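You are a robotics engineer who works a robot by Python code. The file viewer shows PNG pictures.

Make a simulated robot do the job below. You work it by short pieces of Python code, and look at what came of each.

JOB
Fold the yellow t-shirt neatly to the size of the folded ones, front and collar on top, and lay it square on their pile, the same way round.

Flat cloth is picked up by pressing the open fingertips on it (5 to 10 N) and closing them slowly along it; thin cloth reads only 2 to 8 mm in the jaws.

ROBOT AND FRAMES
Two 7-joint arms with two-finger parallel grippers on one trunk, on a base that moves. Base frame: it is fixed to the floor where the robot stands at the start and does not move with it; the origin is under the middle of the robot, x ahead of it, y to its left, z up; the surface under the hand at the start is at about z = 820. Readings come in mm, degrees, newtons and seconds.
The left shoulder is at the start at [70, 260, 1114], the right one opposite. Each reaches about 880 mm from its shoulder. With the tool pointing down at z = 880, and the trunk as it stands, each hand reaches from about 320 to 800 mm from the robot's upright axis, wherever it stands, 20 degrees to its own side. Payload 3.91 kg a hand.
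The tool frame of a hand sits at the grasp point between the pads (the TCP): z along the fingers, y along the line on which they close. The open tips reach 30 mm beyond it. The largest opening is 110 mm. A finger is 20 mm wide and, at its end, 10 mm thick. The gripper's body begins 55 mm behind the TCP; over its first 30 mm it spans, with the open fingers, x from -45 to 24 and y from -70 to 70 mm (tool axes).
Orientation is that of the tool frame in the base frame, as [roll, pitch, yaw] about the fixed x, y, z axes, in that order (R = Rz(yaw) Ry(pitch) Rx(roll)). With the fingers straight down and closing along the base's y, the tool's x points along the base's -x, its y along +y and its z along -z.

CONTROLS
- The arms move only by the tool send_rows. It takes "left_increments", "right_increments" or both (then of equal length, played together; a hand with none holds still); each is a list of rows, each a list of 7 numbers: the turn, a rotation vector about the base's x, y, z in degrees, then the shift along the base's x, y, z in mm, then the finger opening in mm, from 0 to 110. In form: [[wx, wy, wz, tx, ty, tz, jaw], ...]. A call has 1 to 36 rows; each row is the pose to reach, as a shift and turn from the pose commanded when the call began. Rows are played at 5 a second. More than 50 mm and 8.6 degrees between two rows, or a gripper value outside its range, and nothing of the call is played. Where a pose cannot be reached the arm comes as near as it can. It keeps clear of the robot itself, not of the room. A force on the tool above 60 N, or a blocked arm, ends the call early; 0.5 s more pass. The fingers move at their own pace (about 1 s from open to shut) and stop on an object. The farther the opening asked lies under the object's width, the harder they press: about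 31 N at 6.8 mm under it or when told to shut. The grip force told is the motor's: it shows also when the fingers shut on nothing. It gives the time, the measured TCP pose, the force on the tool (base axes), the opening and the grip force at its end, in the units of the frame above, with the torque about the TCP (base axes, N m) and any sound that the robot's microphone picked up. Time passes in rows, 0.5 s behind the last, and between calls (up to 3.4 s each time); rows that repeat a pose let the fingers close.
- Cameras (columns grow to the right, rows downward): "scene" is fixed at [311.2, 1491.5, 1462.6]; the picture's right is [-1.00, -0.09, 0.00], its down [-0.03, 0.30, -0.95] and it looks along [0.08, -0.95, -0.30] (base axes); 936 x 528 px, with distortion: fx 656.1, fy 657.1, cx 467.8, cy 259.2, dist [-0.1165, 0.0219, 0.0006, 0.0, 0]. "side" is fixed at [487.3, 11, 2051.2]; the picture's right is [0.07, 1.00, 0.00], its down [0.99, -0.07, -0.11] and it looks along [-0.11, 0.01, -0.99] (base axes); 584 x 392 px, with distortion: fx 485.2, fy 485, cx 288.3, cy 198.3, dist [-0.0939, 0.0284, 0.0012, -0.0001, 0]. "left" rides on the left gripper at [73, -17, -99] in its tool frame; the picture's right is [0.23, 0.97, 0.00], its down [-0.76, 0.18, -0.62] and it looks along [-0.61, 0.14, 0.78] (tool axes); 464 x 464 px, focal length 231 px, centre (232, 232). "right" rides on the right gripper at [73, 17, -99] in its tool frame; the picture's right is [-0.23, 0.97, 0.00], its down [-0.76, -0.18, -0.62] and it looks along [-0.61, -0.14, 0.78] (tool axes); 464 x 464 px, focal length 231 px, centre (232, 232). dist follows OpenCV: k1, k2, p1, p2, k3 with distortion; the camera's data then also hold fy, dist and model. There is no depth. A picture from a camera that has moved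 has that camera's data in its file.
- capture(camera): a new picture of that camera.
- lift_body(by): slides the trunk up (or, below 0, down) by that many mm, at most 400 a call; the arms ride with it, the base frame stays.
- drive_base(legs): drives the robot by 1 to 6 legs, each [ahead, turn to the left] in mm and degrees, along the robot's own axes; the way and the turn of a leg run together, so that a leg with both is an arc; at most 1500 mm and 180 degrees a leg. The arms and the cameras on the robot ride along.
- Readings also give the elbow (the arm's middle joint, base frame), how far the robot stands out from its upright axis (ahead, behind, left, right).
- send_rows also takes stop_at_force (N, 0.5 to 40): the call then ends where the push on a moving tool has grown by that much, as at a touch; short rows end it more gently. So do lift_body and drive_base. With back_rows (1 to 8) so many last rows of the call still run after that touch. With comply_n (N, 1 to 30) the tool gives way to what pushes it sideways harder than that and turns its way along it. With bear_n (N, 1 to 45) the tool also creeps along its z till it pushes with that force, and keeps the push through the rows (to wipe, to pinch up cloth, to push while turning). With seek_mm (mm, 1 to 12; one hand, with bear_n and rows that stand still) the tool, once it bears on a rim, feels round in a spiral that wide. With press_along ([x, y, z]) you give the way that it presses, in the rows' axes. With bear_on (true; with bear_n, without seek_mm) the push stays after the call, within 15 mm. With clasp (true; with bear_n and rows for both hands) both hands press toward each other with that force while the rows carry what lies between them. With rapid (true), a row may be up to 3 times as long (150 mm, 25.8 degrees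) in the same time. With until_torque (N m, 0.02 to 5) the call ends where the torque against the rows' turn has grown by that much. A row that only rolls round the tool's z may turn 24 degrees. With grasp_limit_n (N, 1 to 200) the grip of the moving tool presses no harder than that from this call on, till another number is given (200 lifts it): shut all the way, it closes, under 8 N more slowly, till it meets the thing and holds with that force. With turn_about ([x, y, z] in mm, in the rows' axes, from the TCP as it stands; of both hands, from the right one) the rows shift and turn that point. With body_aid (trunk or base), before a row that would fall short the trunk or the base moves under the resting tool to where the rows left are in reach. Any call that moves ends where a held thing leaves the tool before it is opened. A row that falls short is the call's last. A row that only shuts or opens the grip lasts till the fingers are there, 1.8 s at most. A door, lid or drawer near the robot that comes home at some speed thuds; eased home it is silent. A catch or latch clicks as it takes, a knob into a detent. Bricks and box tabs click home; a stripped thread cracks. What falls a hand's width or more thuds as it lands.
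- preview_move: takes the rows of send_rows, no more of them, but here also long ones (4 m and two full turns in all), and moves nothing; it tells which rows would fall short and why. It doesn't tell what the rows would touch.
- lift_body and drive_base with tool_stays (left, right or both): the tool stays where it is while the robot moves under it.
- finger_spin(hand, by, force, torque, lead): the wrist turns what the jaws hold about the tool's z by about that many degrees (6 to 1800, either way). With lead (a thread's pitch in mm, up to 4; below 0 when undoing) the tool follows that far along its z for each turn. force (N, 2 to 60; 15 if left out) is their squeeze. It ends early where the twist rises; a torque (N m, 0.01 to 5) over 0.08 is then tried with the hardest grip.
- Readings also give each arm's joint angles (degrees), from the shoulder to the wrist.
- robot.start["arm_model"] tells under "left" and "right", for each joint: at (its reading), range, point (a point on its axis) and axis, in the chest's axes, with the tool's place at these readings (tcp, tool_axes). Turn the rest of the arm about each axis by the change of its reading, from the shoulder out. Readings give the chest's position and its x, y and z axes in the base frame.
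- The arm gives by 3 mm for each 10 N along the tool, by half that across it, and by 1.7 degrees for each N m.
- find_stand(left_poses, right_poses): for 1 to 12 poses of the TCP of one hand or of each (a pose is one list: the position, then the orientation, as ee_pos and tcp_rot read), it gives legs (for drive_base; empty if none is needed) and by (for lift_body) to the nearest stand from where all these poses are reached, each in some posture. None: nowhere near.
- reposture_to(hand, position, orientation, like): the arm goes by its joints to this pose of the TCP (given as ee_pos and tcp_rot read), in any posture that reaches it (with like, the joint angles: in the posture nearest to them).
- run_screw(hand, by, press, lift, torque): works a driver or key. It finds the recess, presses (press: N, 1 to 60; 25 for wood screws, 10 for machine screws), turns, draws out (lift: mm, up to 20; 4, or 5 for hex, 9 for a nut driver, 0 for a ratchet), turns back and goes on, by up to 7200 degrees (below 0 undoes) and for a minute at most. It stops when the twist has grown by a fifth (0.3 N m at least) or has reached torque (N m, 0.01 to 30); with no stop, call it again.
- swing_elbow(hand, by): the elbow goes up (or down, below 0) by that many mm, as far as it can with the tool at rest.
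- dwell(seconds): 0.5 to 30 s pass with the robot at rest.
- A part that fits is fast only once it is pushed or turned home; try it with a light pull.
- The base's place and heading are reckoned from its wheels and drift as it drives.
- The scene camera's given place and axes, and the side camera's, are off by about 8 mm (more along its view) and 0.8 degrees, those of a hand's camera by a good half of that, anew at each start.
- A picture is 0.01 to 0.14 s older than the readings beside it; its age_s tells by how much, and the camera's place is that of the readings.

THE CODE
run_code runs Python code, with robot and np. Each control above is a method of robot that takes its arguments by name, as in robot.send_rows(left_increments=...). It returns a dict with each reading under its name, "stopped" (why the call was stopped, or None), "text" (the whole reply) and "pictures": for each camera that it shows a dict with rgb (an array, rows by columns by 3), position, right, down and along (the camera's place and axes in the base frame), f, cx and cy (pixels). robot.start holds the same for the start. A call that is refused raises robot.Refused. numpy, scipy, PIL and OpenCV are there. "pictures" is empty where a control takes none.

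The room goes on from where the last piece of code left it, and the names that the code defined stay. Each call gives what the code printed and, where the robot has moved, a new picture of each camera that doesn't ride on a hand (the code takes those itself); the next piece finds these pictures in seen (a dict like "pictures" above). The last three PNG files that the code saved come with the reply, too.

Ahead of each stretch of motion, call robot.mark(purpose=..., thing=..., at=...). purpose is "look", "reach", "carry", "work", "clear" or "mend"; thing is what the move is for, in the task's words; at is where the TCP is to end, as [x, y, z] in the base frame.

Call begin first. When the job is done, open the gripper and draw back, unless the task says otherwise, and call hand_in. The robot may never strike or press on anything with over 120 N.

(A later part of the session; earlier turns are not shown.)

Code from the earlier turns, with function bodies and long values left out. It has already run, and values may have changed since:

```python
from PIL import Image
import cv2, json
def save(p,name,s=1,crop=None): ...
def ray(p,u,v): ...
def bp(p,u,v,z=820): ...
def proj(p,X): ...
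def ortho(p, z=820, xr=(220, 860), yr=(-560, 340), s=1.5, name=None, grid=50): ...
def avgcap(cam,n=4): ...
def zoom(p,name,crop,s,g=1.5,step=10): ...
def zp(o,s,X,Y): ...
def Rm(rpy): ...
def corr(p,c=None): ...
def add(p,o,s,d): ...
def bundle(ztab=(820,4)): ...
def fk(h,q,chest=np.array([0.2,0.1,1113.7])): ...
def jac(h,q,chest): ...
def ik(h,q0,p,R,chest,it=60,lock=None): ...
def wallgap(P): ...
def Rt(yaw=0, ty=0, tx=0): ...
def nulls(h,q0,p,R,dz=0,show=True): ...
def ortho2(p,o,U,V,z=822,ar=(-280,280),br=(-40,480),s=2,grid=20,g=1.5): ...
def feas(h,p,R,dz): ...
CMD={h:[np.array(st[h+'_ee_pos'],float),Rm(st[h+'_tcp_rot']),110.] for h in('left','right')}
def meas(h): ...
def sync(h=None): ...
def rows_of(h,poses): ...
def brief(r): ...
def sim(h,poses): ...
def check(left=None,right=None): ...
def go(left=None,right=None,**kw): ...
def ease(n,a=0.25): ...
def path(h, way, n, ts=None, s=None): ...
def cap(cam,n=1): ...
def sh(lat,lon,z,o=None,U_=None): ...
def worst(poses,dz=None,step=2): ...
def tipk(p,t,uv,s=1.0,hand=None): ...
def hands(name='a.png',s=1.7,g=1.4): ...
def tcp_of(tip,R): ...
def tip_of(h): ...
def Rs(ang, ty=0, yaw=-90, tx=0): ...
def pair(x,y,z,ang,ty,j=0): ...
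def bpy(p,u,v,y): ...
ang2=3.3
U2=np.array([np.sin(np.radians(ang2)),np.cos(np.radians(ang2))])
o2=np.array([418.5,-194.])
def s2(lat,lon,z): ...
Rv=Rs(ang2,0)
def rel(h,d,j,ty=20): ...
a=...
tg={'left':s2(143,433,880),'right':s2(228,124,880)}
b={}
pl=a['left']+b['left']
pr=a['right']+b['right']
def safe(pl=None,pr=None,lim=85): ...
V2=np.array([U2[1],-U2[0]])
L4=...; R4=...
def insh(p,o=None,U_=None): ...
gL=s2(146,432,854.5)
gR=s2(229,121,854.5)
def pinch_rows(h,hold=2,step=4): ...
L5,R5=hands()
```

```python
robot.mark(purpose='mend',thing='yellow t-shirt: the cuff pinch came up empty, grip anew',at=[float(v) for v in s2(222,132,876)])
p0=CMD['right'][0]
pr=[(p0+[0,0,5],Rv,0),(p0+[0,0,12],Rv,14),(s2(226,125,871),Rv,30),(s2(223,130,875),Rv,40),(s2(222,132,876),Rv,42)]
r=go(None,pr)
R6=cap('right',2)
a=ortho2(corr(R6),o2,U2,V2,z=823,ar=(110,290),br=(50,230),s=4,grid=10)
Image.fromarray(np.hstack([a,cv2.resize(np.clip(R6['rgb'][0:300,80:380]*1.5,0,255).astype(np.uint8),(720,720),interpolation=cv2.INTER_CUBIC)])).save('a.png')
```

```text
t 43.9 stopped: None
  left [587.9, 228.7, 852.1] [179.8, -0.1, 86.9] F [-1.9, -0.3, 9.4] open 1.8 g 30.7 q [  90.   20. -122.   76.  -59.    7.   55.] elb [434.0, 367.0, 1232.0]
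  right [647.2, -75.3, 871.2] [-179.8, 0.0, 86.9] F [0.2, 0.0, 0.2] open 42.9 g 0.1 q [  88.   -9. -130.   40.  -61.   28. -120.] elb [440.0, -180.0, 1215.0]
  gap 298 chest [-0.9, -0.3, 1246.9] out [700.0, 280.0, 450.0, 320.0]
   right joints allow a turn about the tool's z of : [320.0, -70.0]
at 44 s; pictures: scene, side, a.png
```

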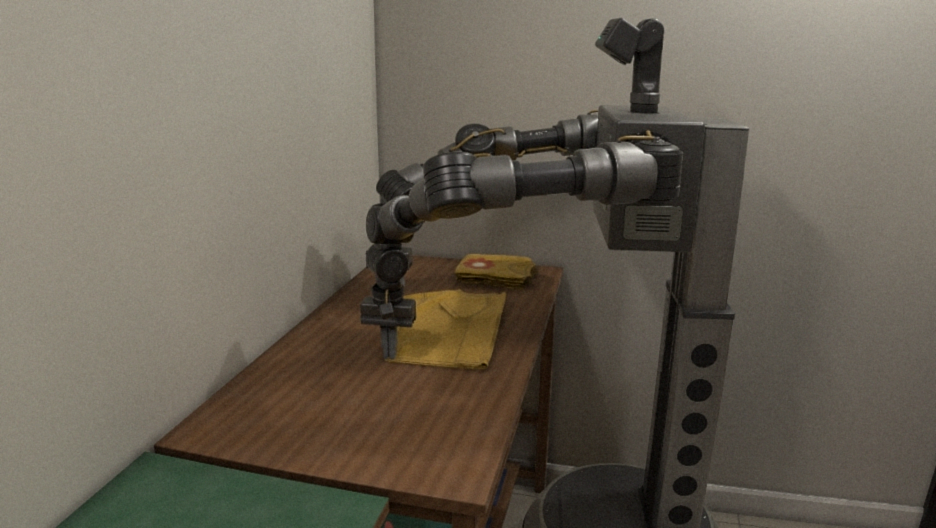

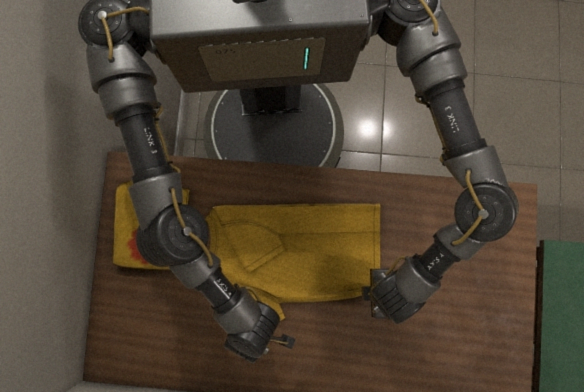

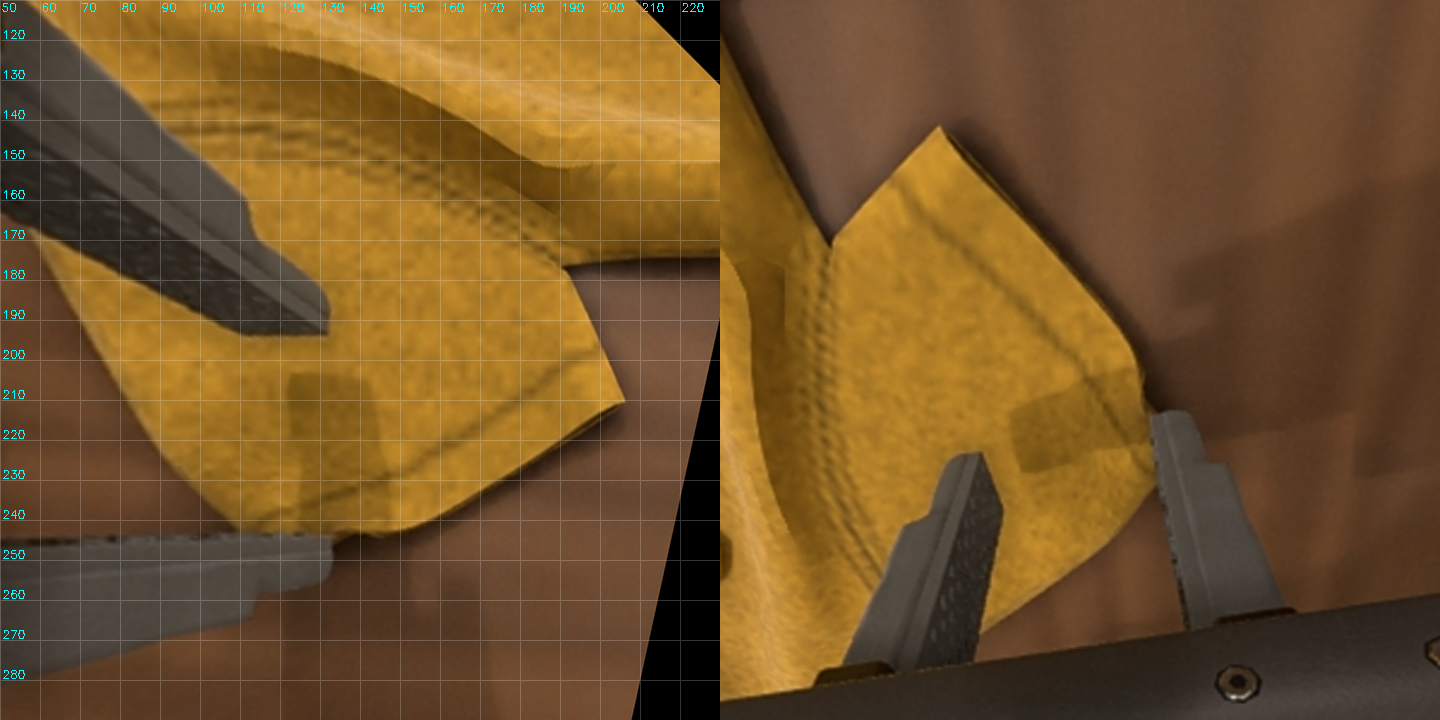

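```python
R6=cap('right',4); zoom(R6,'a.png',(180,100,310,250),7,1.8)
zoom(cap('scene',5),'b.png',(350,270,450,370),9,1.8)
L6=cap('left',3); zoom(L6,'c.png',(150,200,350,320),6,1.8)
```

```text
at 44 s; pictures: a.png, b.png, c.png
```

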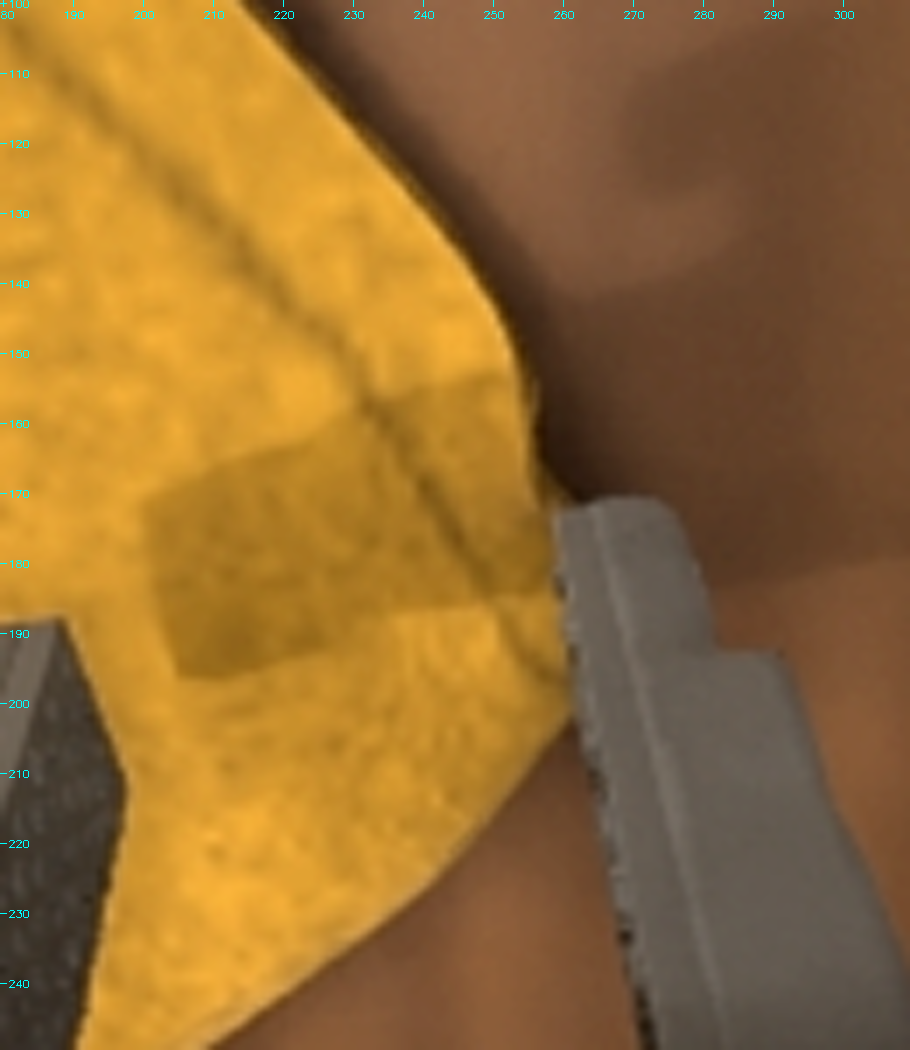

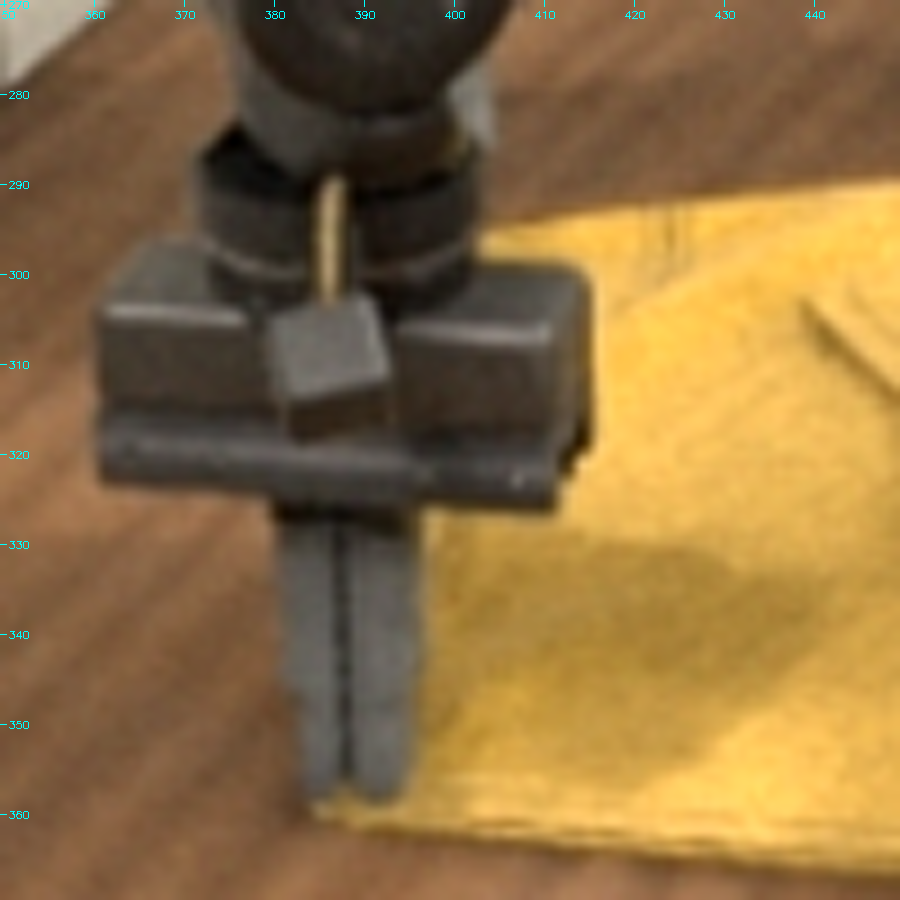

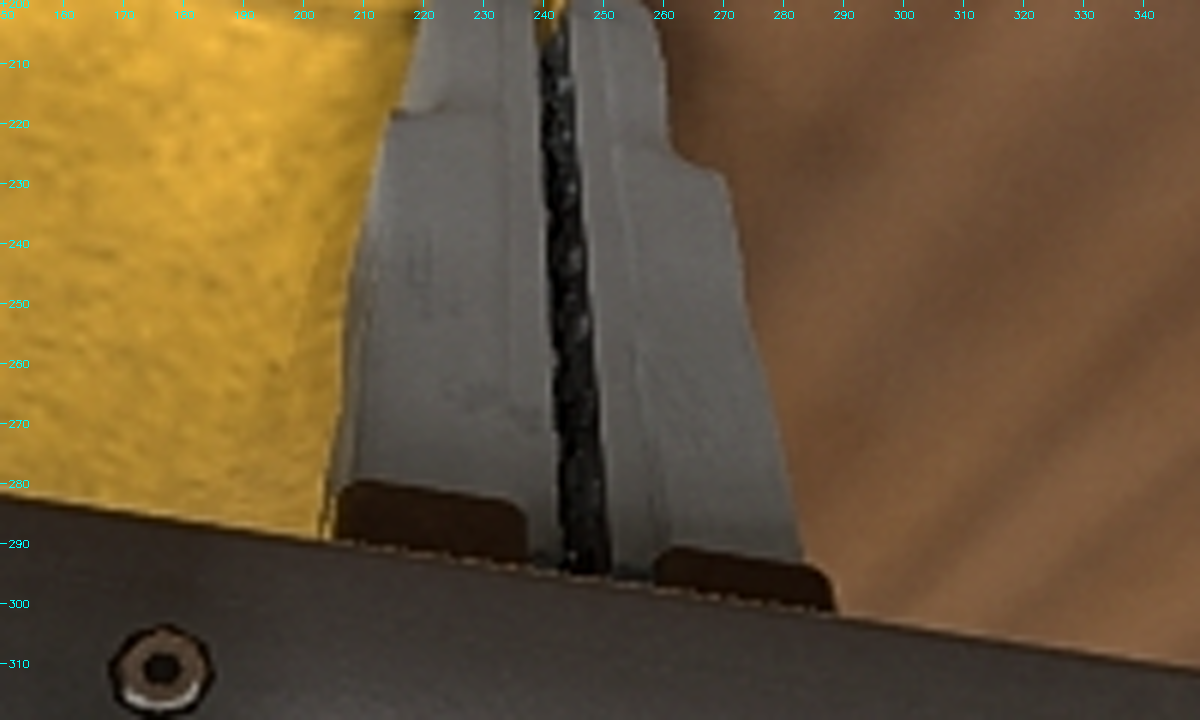

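```python
Rc=Rs(ang2,0,-61)
gR=s2(216.5,144,855)
pr=path('right',[(gR+[1,-3,14],Rs(ang2,0,-65),34),(gR,Rc,33)],7,ts=[0,.65,1])
robot.mark(purpose='mend',thing='yellow t-shirt: pinch the middle of the far cuff',at=[float(v) for v in gR-[0,0,3]])
if safe(None,pr):
    r=go(None,pr)
    r=go(None,pinch_rows('right',hold=3),bear_n=8)
    R7=cap('right',2); zoom(R7,'a.png',(100,40,340,260),4,1.6)
    print(insh(meas('right')[0]))
```

```text
right rows 7 max step 7.6 deg 6.6 ik err 0.1 end q [  89.  -11. -138.   42.  -52.   32. -141.] min gap elbow 298
every row is in reach
worst gap 296
t 45.6 stopped: None
  left [587.7, 228.6, 852.2] [179.7, -0.1, 86.9] F [-0.8, 0.0, 7.4] open 1.8 g 31.4 q [  91.   20. -122.   76.  -59.    7.   55.] elb [434.0, 368.0, 1231.0]
  right [642.4, -63.4, 852.4] [179.9, 0.1, 115.9] F [-0.7, -0.1, 5.7] open 32.8 g 0.0 q [  88.  -10. -134.   41.  -56.   30. -144.] elb [437.0, -170.0, 1206.0]
  gap 308 chest [-1.6, -0.1, 1243.5] out [700.0, 280.0, 450.0, 330.0]
   right joints allow a turn about the tool's z of : [340.0, -40.0]
t 53.6 stopped: None
  left [587.6, 228.7, 852.2] [179.6, -0.1, 86.9] F [-0.7, 0.2, 7.9] open 1.8 g 31.2 q [  91.   20. -122.   76.  -59.    7.   55.] elb [434.0, 368.0, 1231.0]
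  right [643.4, -63.2, 852.4] [179.9, 0.1, 115.8] F [-0.1, 0.5, 7.8] open 4.9 g 5.5 q [  87.  -11. -135.   40.  -56.   30. -145.] elb [436.0, -168.0, 1205.0]
  gap 309 chest [-1.7, -0.1, 1243.4] out [700.0, 280.0, 450.0, 330.0]
   left_mean force : [-0.56, 0.18, 8.01]
   right_mean force : [-0.14, 0.29, 7.89]
   right joints allow a turn about the tool's z of : [340.0, -40.0]
[217.  143.5 852.4]
at 54 s; pictures: scene, side, a.png
```

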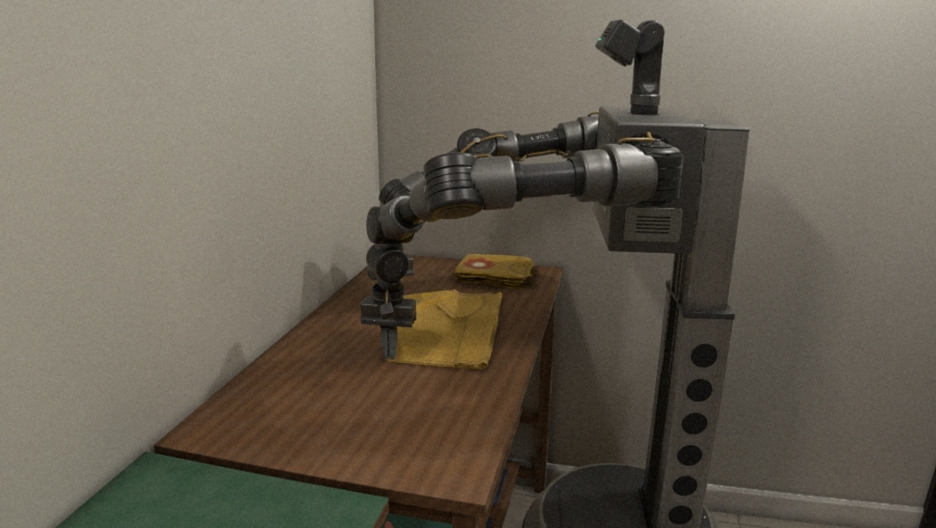

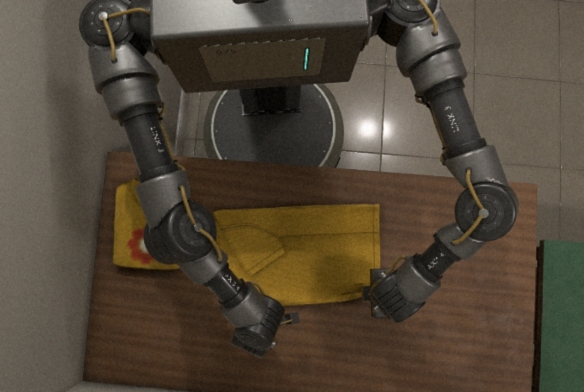

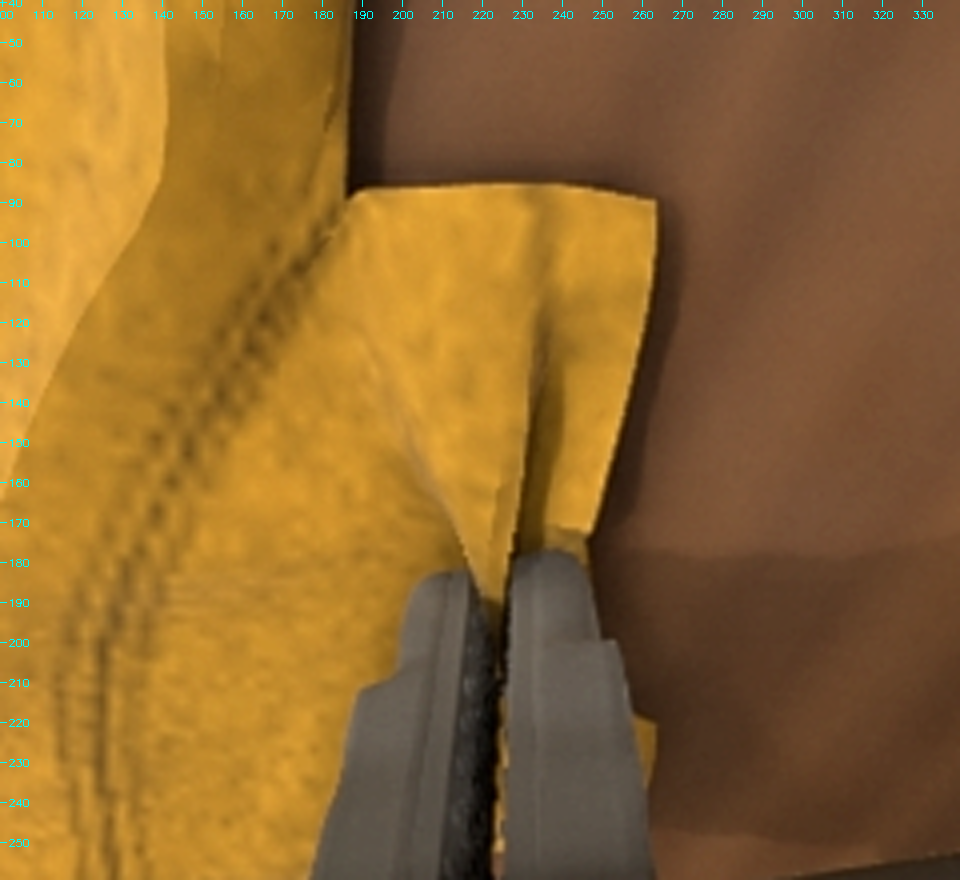

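```python
S4=cap('side',6)
Image.fromarray(ortho2(corr(S4),o2,U2,V2,z=826,ar=(-110,230),br=(-30,480),s=2.8,grid=20,g=1.8)).save('b.png')
```

```text
at 54 s; pictures: b.png
```

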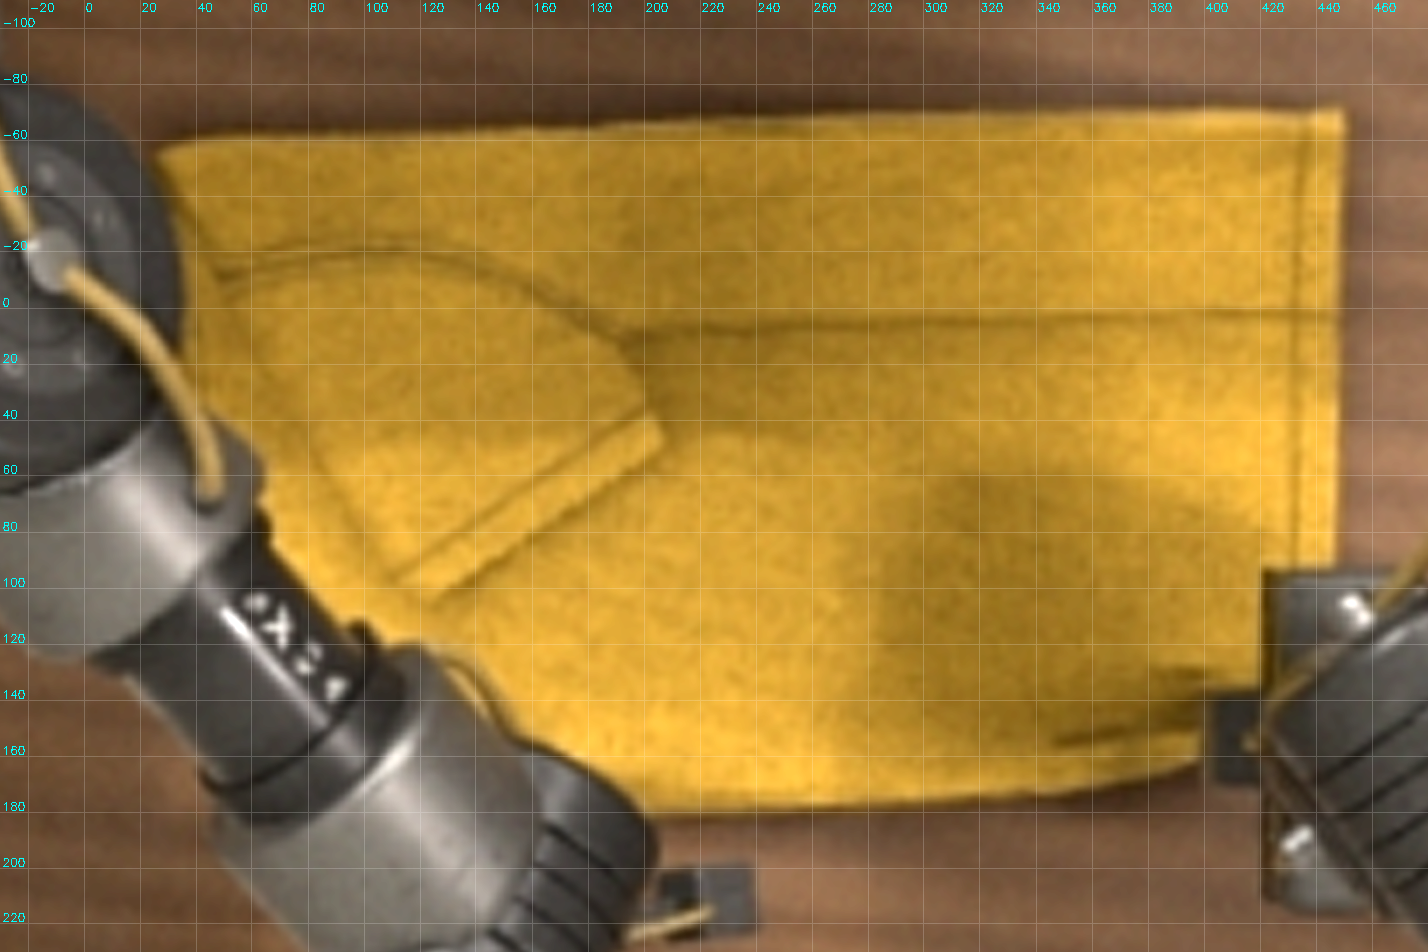

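```python
ang3=1.75; o3=s2(24,2,0)[:2]; U3=np.array([np.sin(np.radians(ang3)),np.cos(np.radians(ang3))]); V3=np.array([U3[1],-U3[0]])
def s3(lat,lon,z): return sh(lat,lon,z,o3,U3)
tl=insh(tip_of('left'),o3,U3); tr=insh(tip_of('right'),o3,U3); print(tl,tr)
def arc(t0,t1,hmax,a0,a1,ty1,ss):
    out=[]
    for s in ss:
        ph=np.pi*s; c=(1-np.cos(ph))/2
        t=t0+(t1-t0)*c; t[2]+=(hmax-(t0[2]+t1[2])/2)*np.sin(ph)
        R=Rs(a0+(a1-a0)*c,ty1*c); out.append((tcp_of(s3(*t),R),R,0))
    return out
ss=ease(26,.2)
pl=arc(tl,np.array([53,tl[1]-1,832.]),862,ang2,ang3,20,ss)
pr=arc(tr,np.array([-14,141,836.]),922,ang2-29,ang3+29,20,ss)
if safe(pl,pr):
    robot.mark(purpose='work',thing='yellow t-shirt: fold the second side and sleeve onto the back',at=[float(v) for v in pr[-1][0]])
    r=go(pl,pr)
    L8,R8=hands(); S5=cap('side',5)
    Image.fromarray(ortho2(corr(S5),o3,U3,V3,z=828,ar=(-130,170),br=(-30,480),s=2.8,grid=20,g=1.8)).save('b.png')
    zoom(cap('scene',3),'c.png',(370,240,550,390),7,1.6)
```

```text
[132.4 426.4 822.2] [196.8 136.2 822.4]
left rows 26 max step 6.4 deg 1.4 ik err 0.1 end q [  91.   32. -122.  115.  -56.  -31.   75.] min gap elbow 839
right rows 26 max step 15.7 deg 4.2 ik err 0.1 end q [  89.   -7. -118.  108.  -81.  -20.  -31.] min gap elbow 209
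every row is in reach
worst gap 197
t 59.3 stopped: None
  left [499.2, 230.8, 856.6] [160.5, 0.0, 88.1] F [-1.1, 0.0, 0.3] open 1.8 g 31.3 q [  90.   32. -122.  114.  -56.  -31.   75.] elb [404.0, 440.0, 1228.0]
  right [423.5, -46.2, 860.9] [160.3, 0.0, 59.5] F [-0.7, 0.8, 1.9] open 4.4 g 4.1 q [  93.  -10. -124.  109.  -74.  -18.  -30.] elb [439.0, -170.0, 1244.0]
  gap 308 chest [-0.1, 0.1, 1241.6] out [540.0, 280.0, 520.0, 330.0]
   left joints allow a turn about the tool's z of : [250.0, -100.0]
   right joints allow a turn about the tool's z of : [200.0, -150.0]
at 59 s; pictures: scene, side, a.png, b.png, c.png
```

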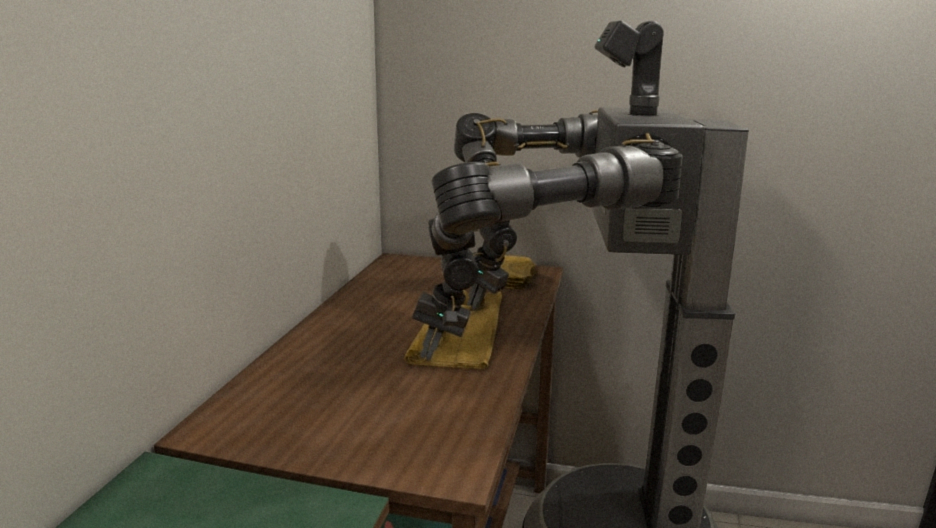

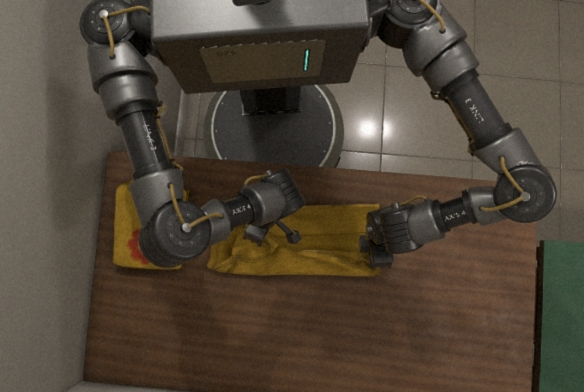

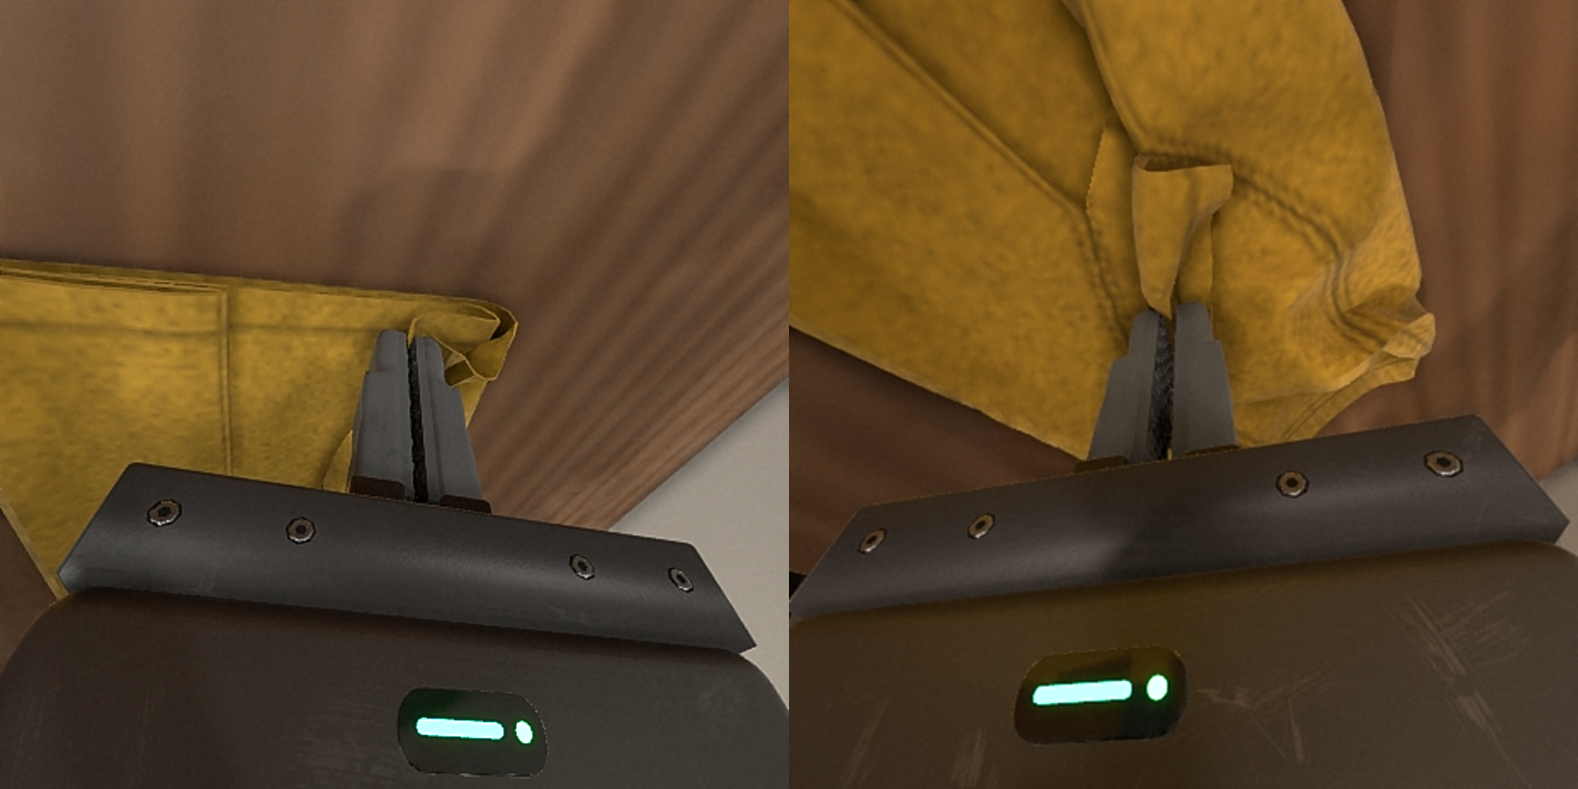

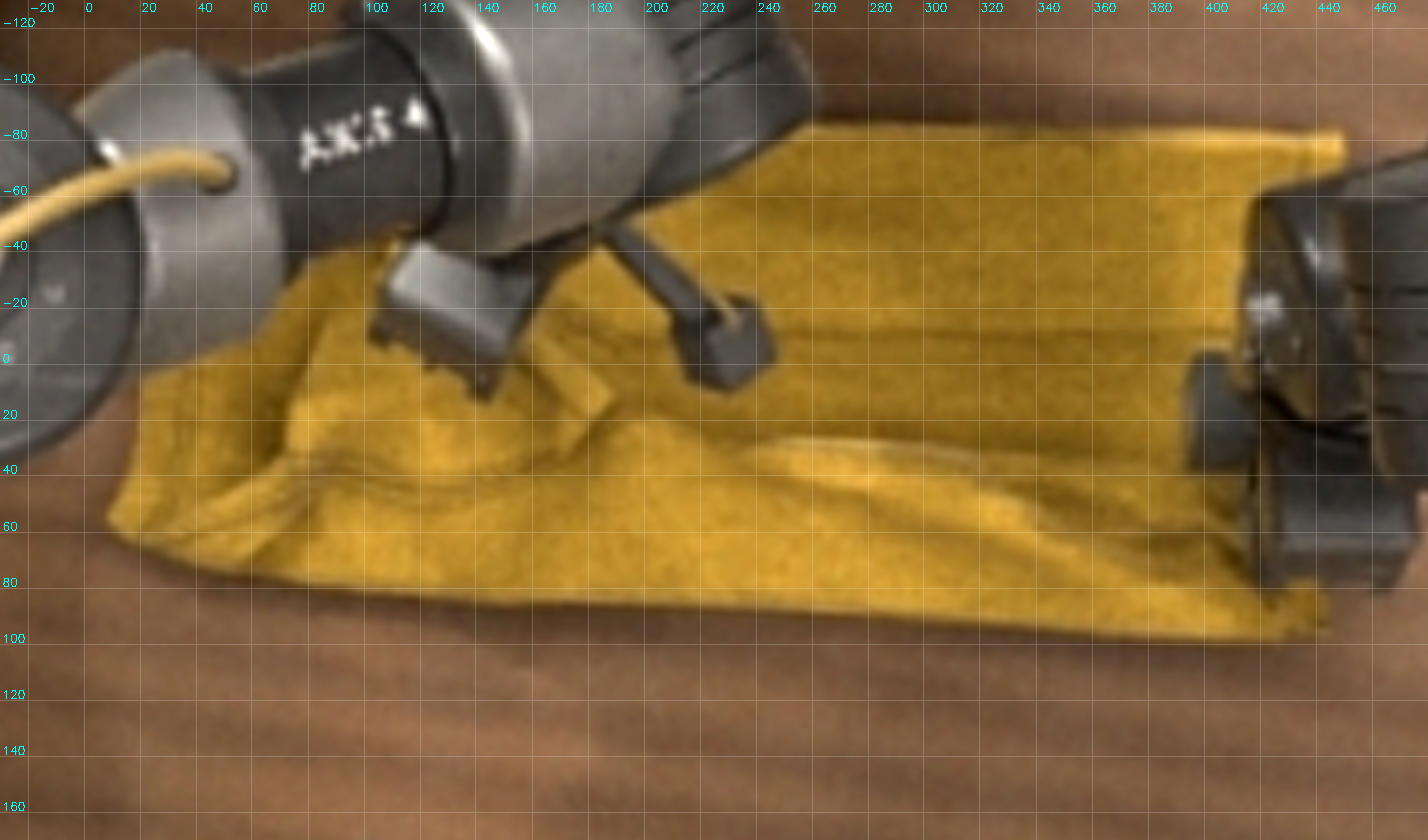

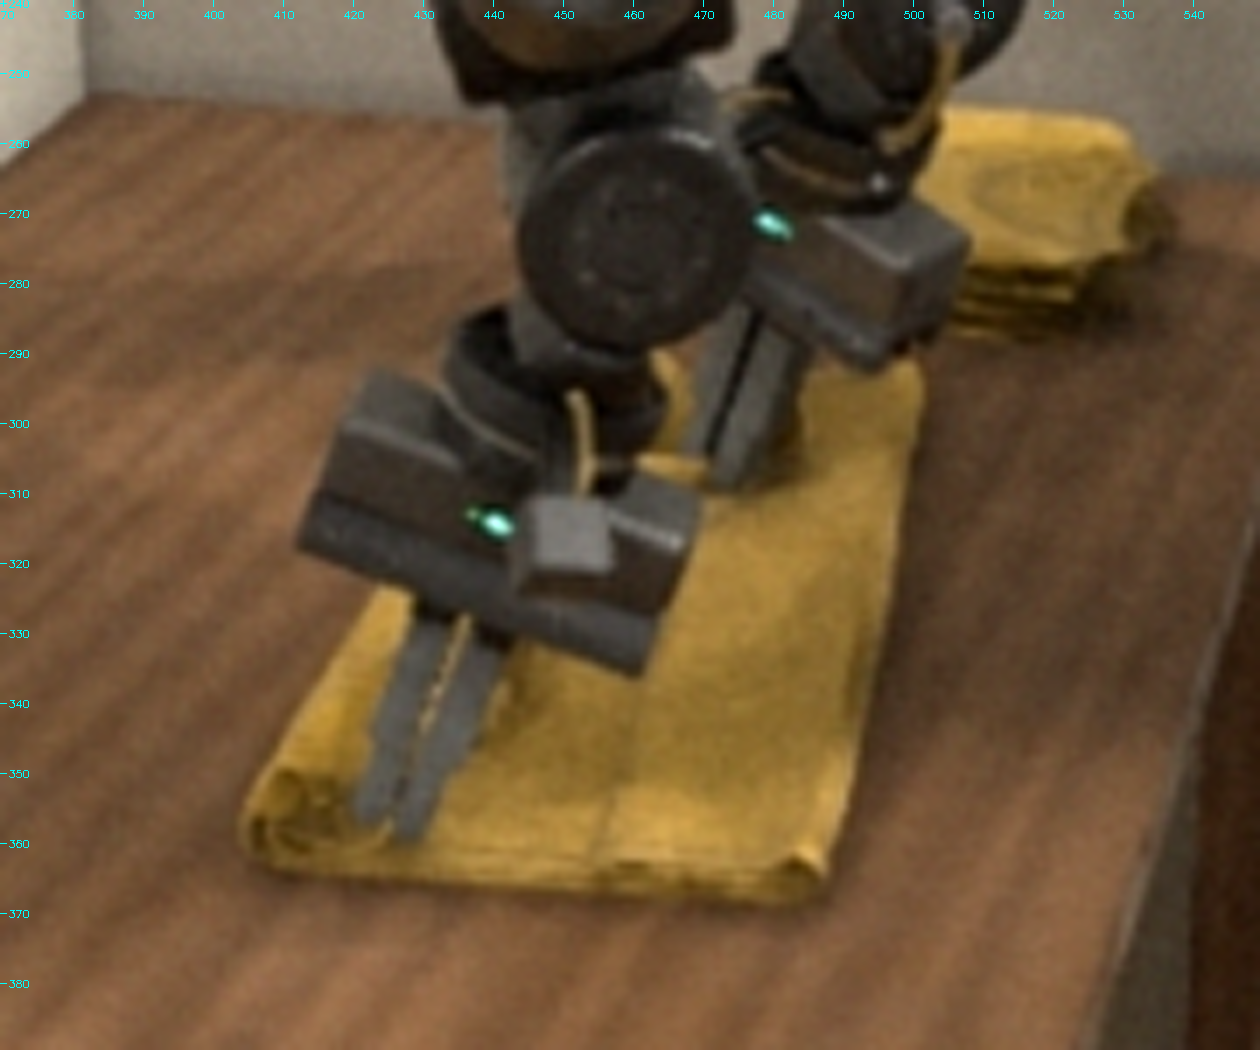

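```python
L8=cap('left',4); R8=cap('right',4)
zoom(L8,'a.png',(190,150,330,260),9,1.9)
zoom(R8,'b.png',(130,0,410,290),4,1.9)
Image.fromarray(ortho2(corr(R8),o3,U3,V3,z=828,ar=(-110,130),br=(-20,280),s=4,grid=10,g=1.8)).save('c.png')
print(insh(meas('left')[0]+30*meas('left')[1][:,2],o3,U3),insh(meas('right')[0]+30*meas('right')[1][:,2],o3,U3))
```

```text
[ 53.7 425.7 828.3] [-14.7 141.7 832.7]
at 59 s; pictures: a.png, b.png, c.png
```

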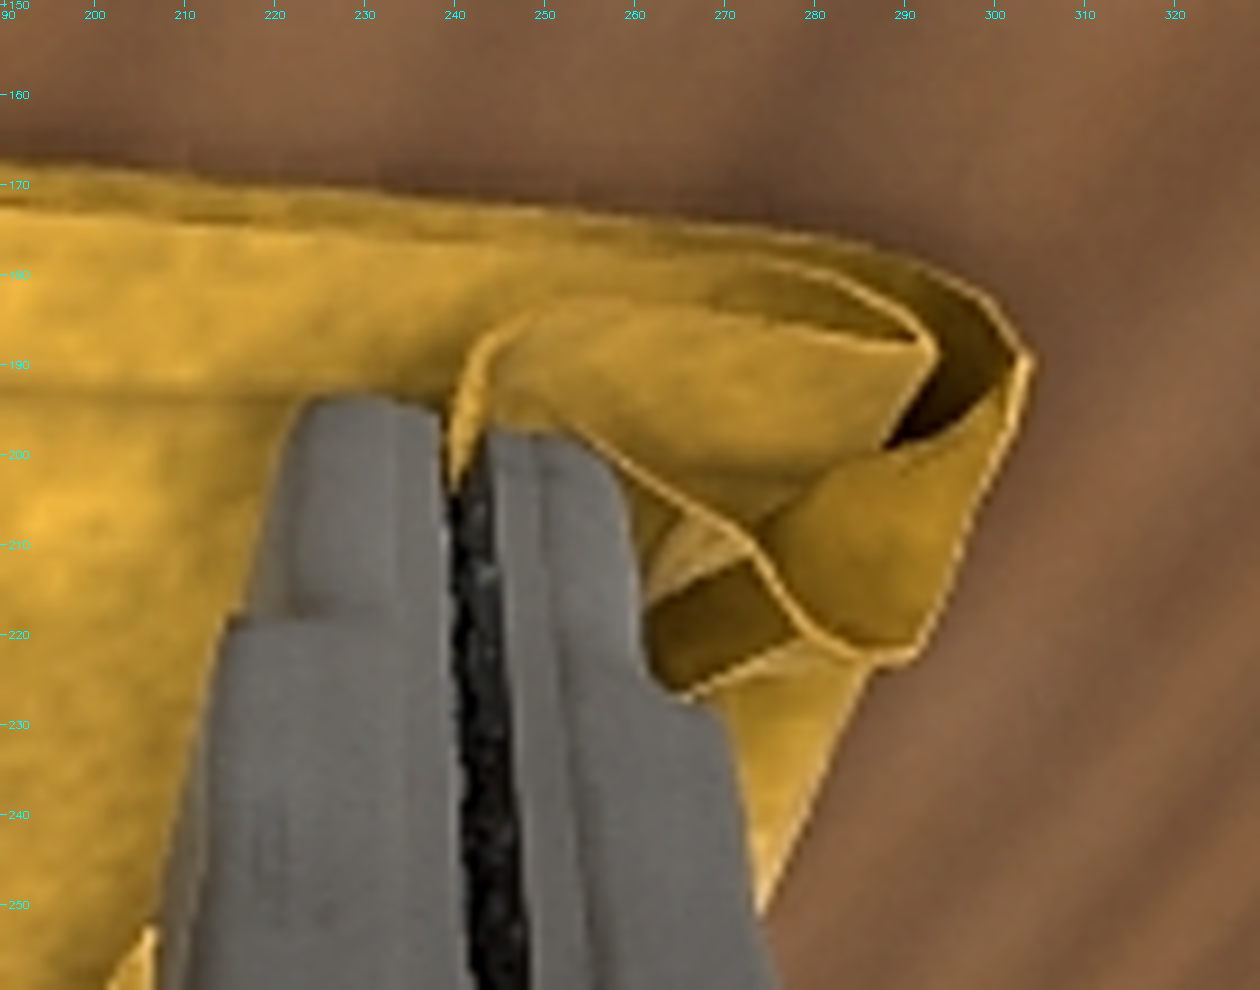

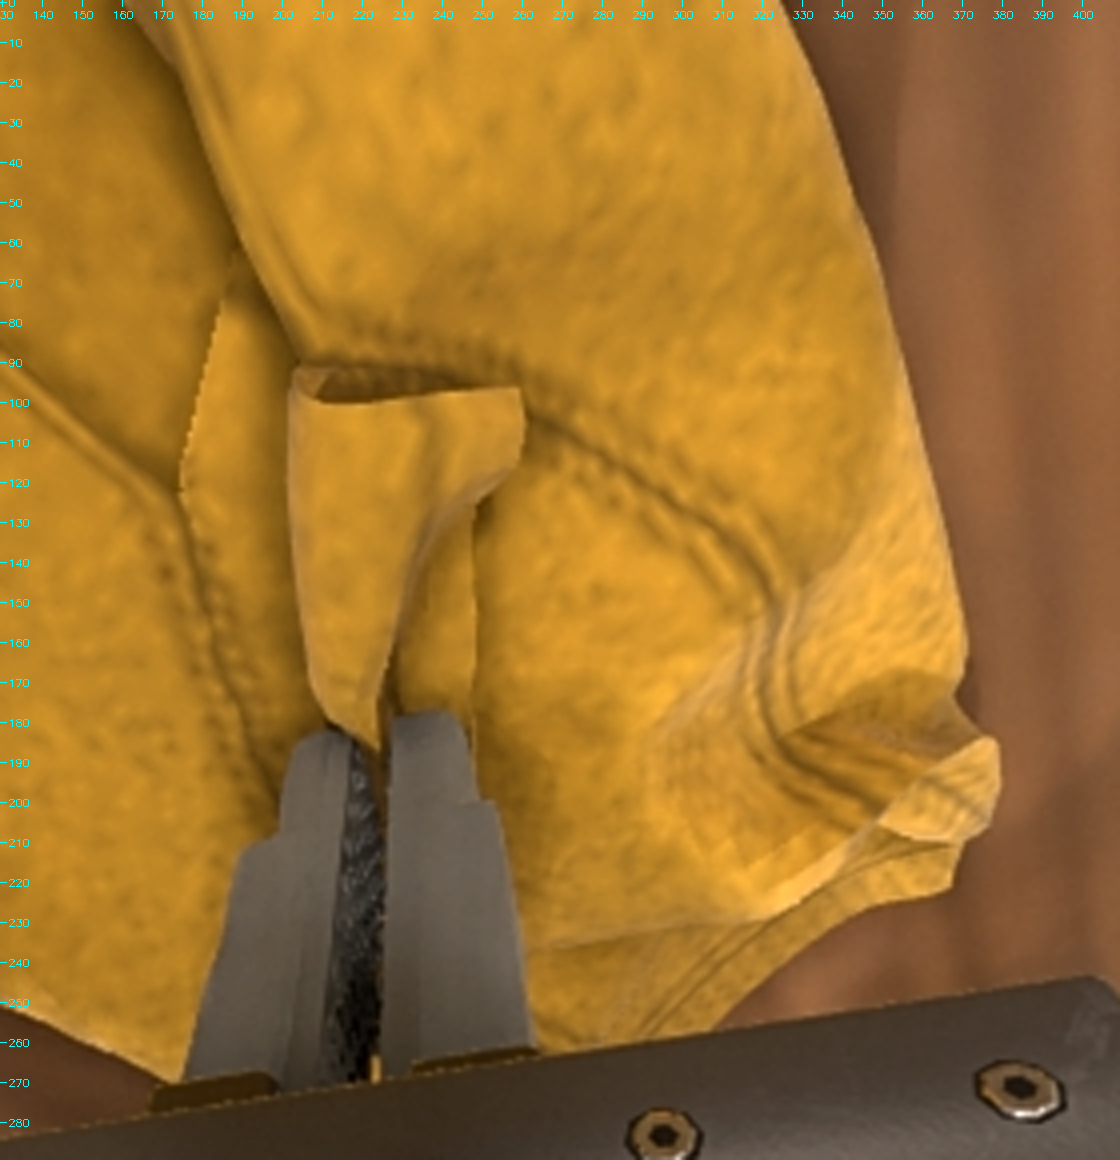

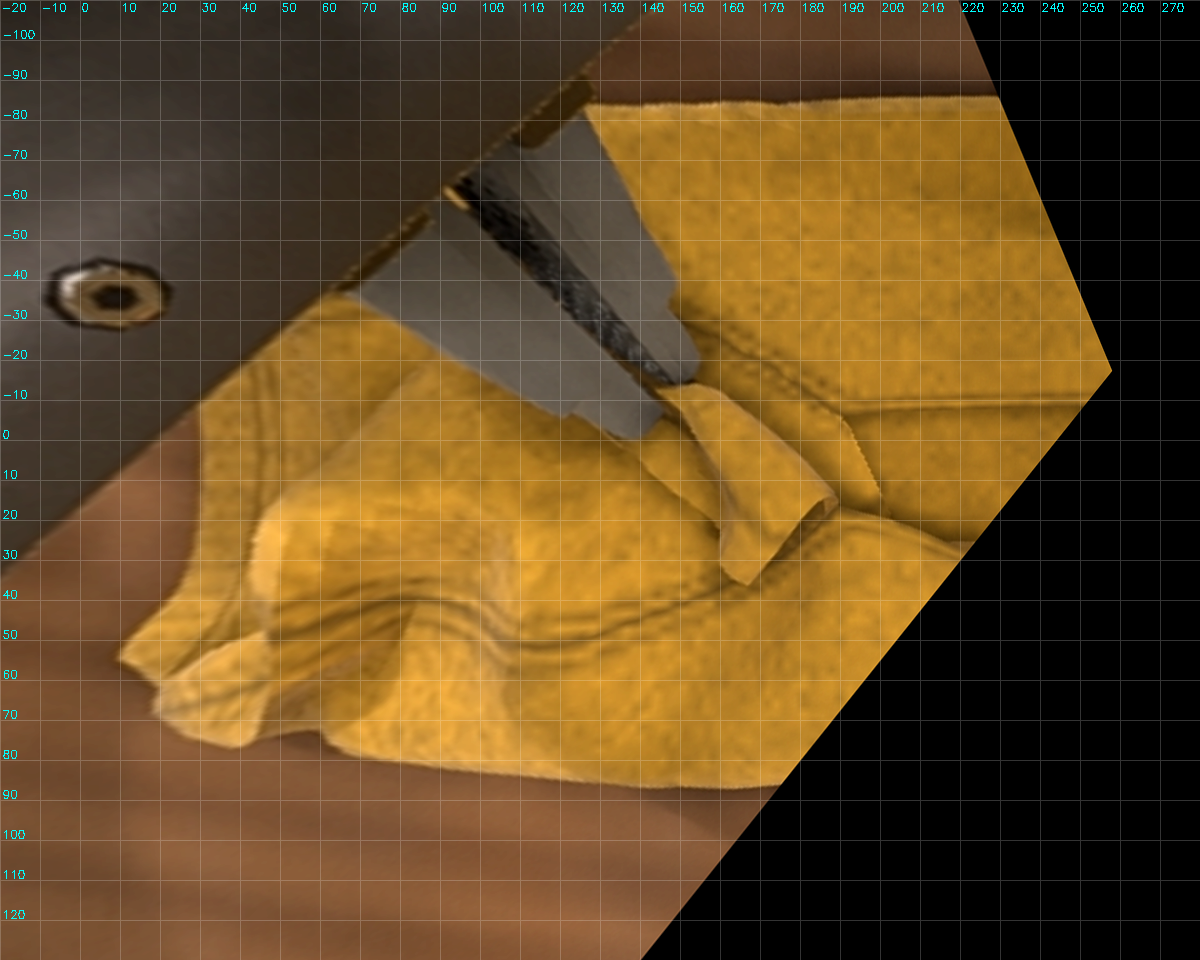

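```python
RL=Rs(ang3,20); RR=Rs(ang3+29,20); nR=np.array([0.875,-0.483])
def L_(lat,lon,z,j,R=None): R=RL if R is None else R; return (tcp_of(s3(lat,lon,z),R),R,j)
def R_(lat,lon,z,j,R=None): R=RR if R is None else R; return (tcp_of(s3(lat,lon,z),R),R,j)
sync()
pl=[L_(52,426,830,0),L_(50,427,832,0),L_(49,427,833,0),L_(48,427,834,14),L_(46,427,836,26),L_(44,427,838,38),L_(42,427,842,44),L_(41,427,850,44,Rs(ang3,17)),L_(41,427,860,44,Rs(ang3,14)),L_(41,427,866,44,Rs(ang3,12))]
pr=[R_(-15,139,835,0),R_(-15,136,837,0),R_(-15,135,838,0),R_(-16,135,839,14),R_(-18,136,841,26),R_(-20,137,843,38),R_(-22,138,847,48),R_(-23,139,855,52,Rs(ang3+29,17)),R_(-23,139,865,52,Rs(ang3+29,14)),R_(-23,139,872,52,Rs(ang3+29,12))]
if safe(pl,pr):
    robot.mark(purpose='clear',thing='yellow t-shirt: let go of the second side',at=[float(v) for v in pr[-1][0]])
    r=go(pl,pr)
    L9,R9=hands(); S6=cap('side',5)
    Image.fromarray(ortho2(corr(S6),o3,U3,V3,z=828,ar=(-130,170),br=(-30,480),s=2.8,grid=20,g=1.8)).save('b.png')
    zoom(cap('scene',3),'c.png',(370,240,550,390),7,1.6)
```

```text
left rows 10 max step 10.5 deg 3.0 ik err 0.1 end q [  96.   32. -120.  115.  -61.  -18.   78.] min gap elbow 907
right rows 10 max step 10.5 deg 3.0 ik err 0.1 end q [  97.   -3. -118.  114.  -71.  -11.  -34.] min gap elbow 267
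every row is in reach
worst gap 262
t 62.5 stopped: None
  left [490.6, 232.6, 895.3] [167.6, 0.2, 88.3] F [-0.4, -0.2, -0.2] open 43.7 g 0.0 q [  96.   33. -119.  116.  -62.  -18.   78.] elb [403.0, 442.0, 1261.0]
  right [418.2, -51.8, 900.5] [167.7, -0.1, 59.0] F [0.0, 0.2, 0.1] open 52.0 g 0.0 q [  97.   -3. -118.  114.  -72.  -11.  -34.] elb [445.0, -213.0, 1275.0]
  gap 266 chest [0.3, 0.2, 1241.5] out [540.0, 280.0, 520.0, 320.0]
   left joints allow a turn about the tool's z of : [250.0, -90.0]
   right joints allow a turn about the tool's z of : [200.0, -140.0]
at 63 s; pictures: scene, side, a.png, b.png, c.png
```

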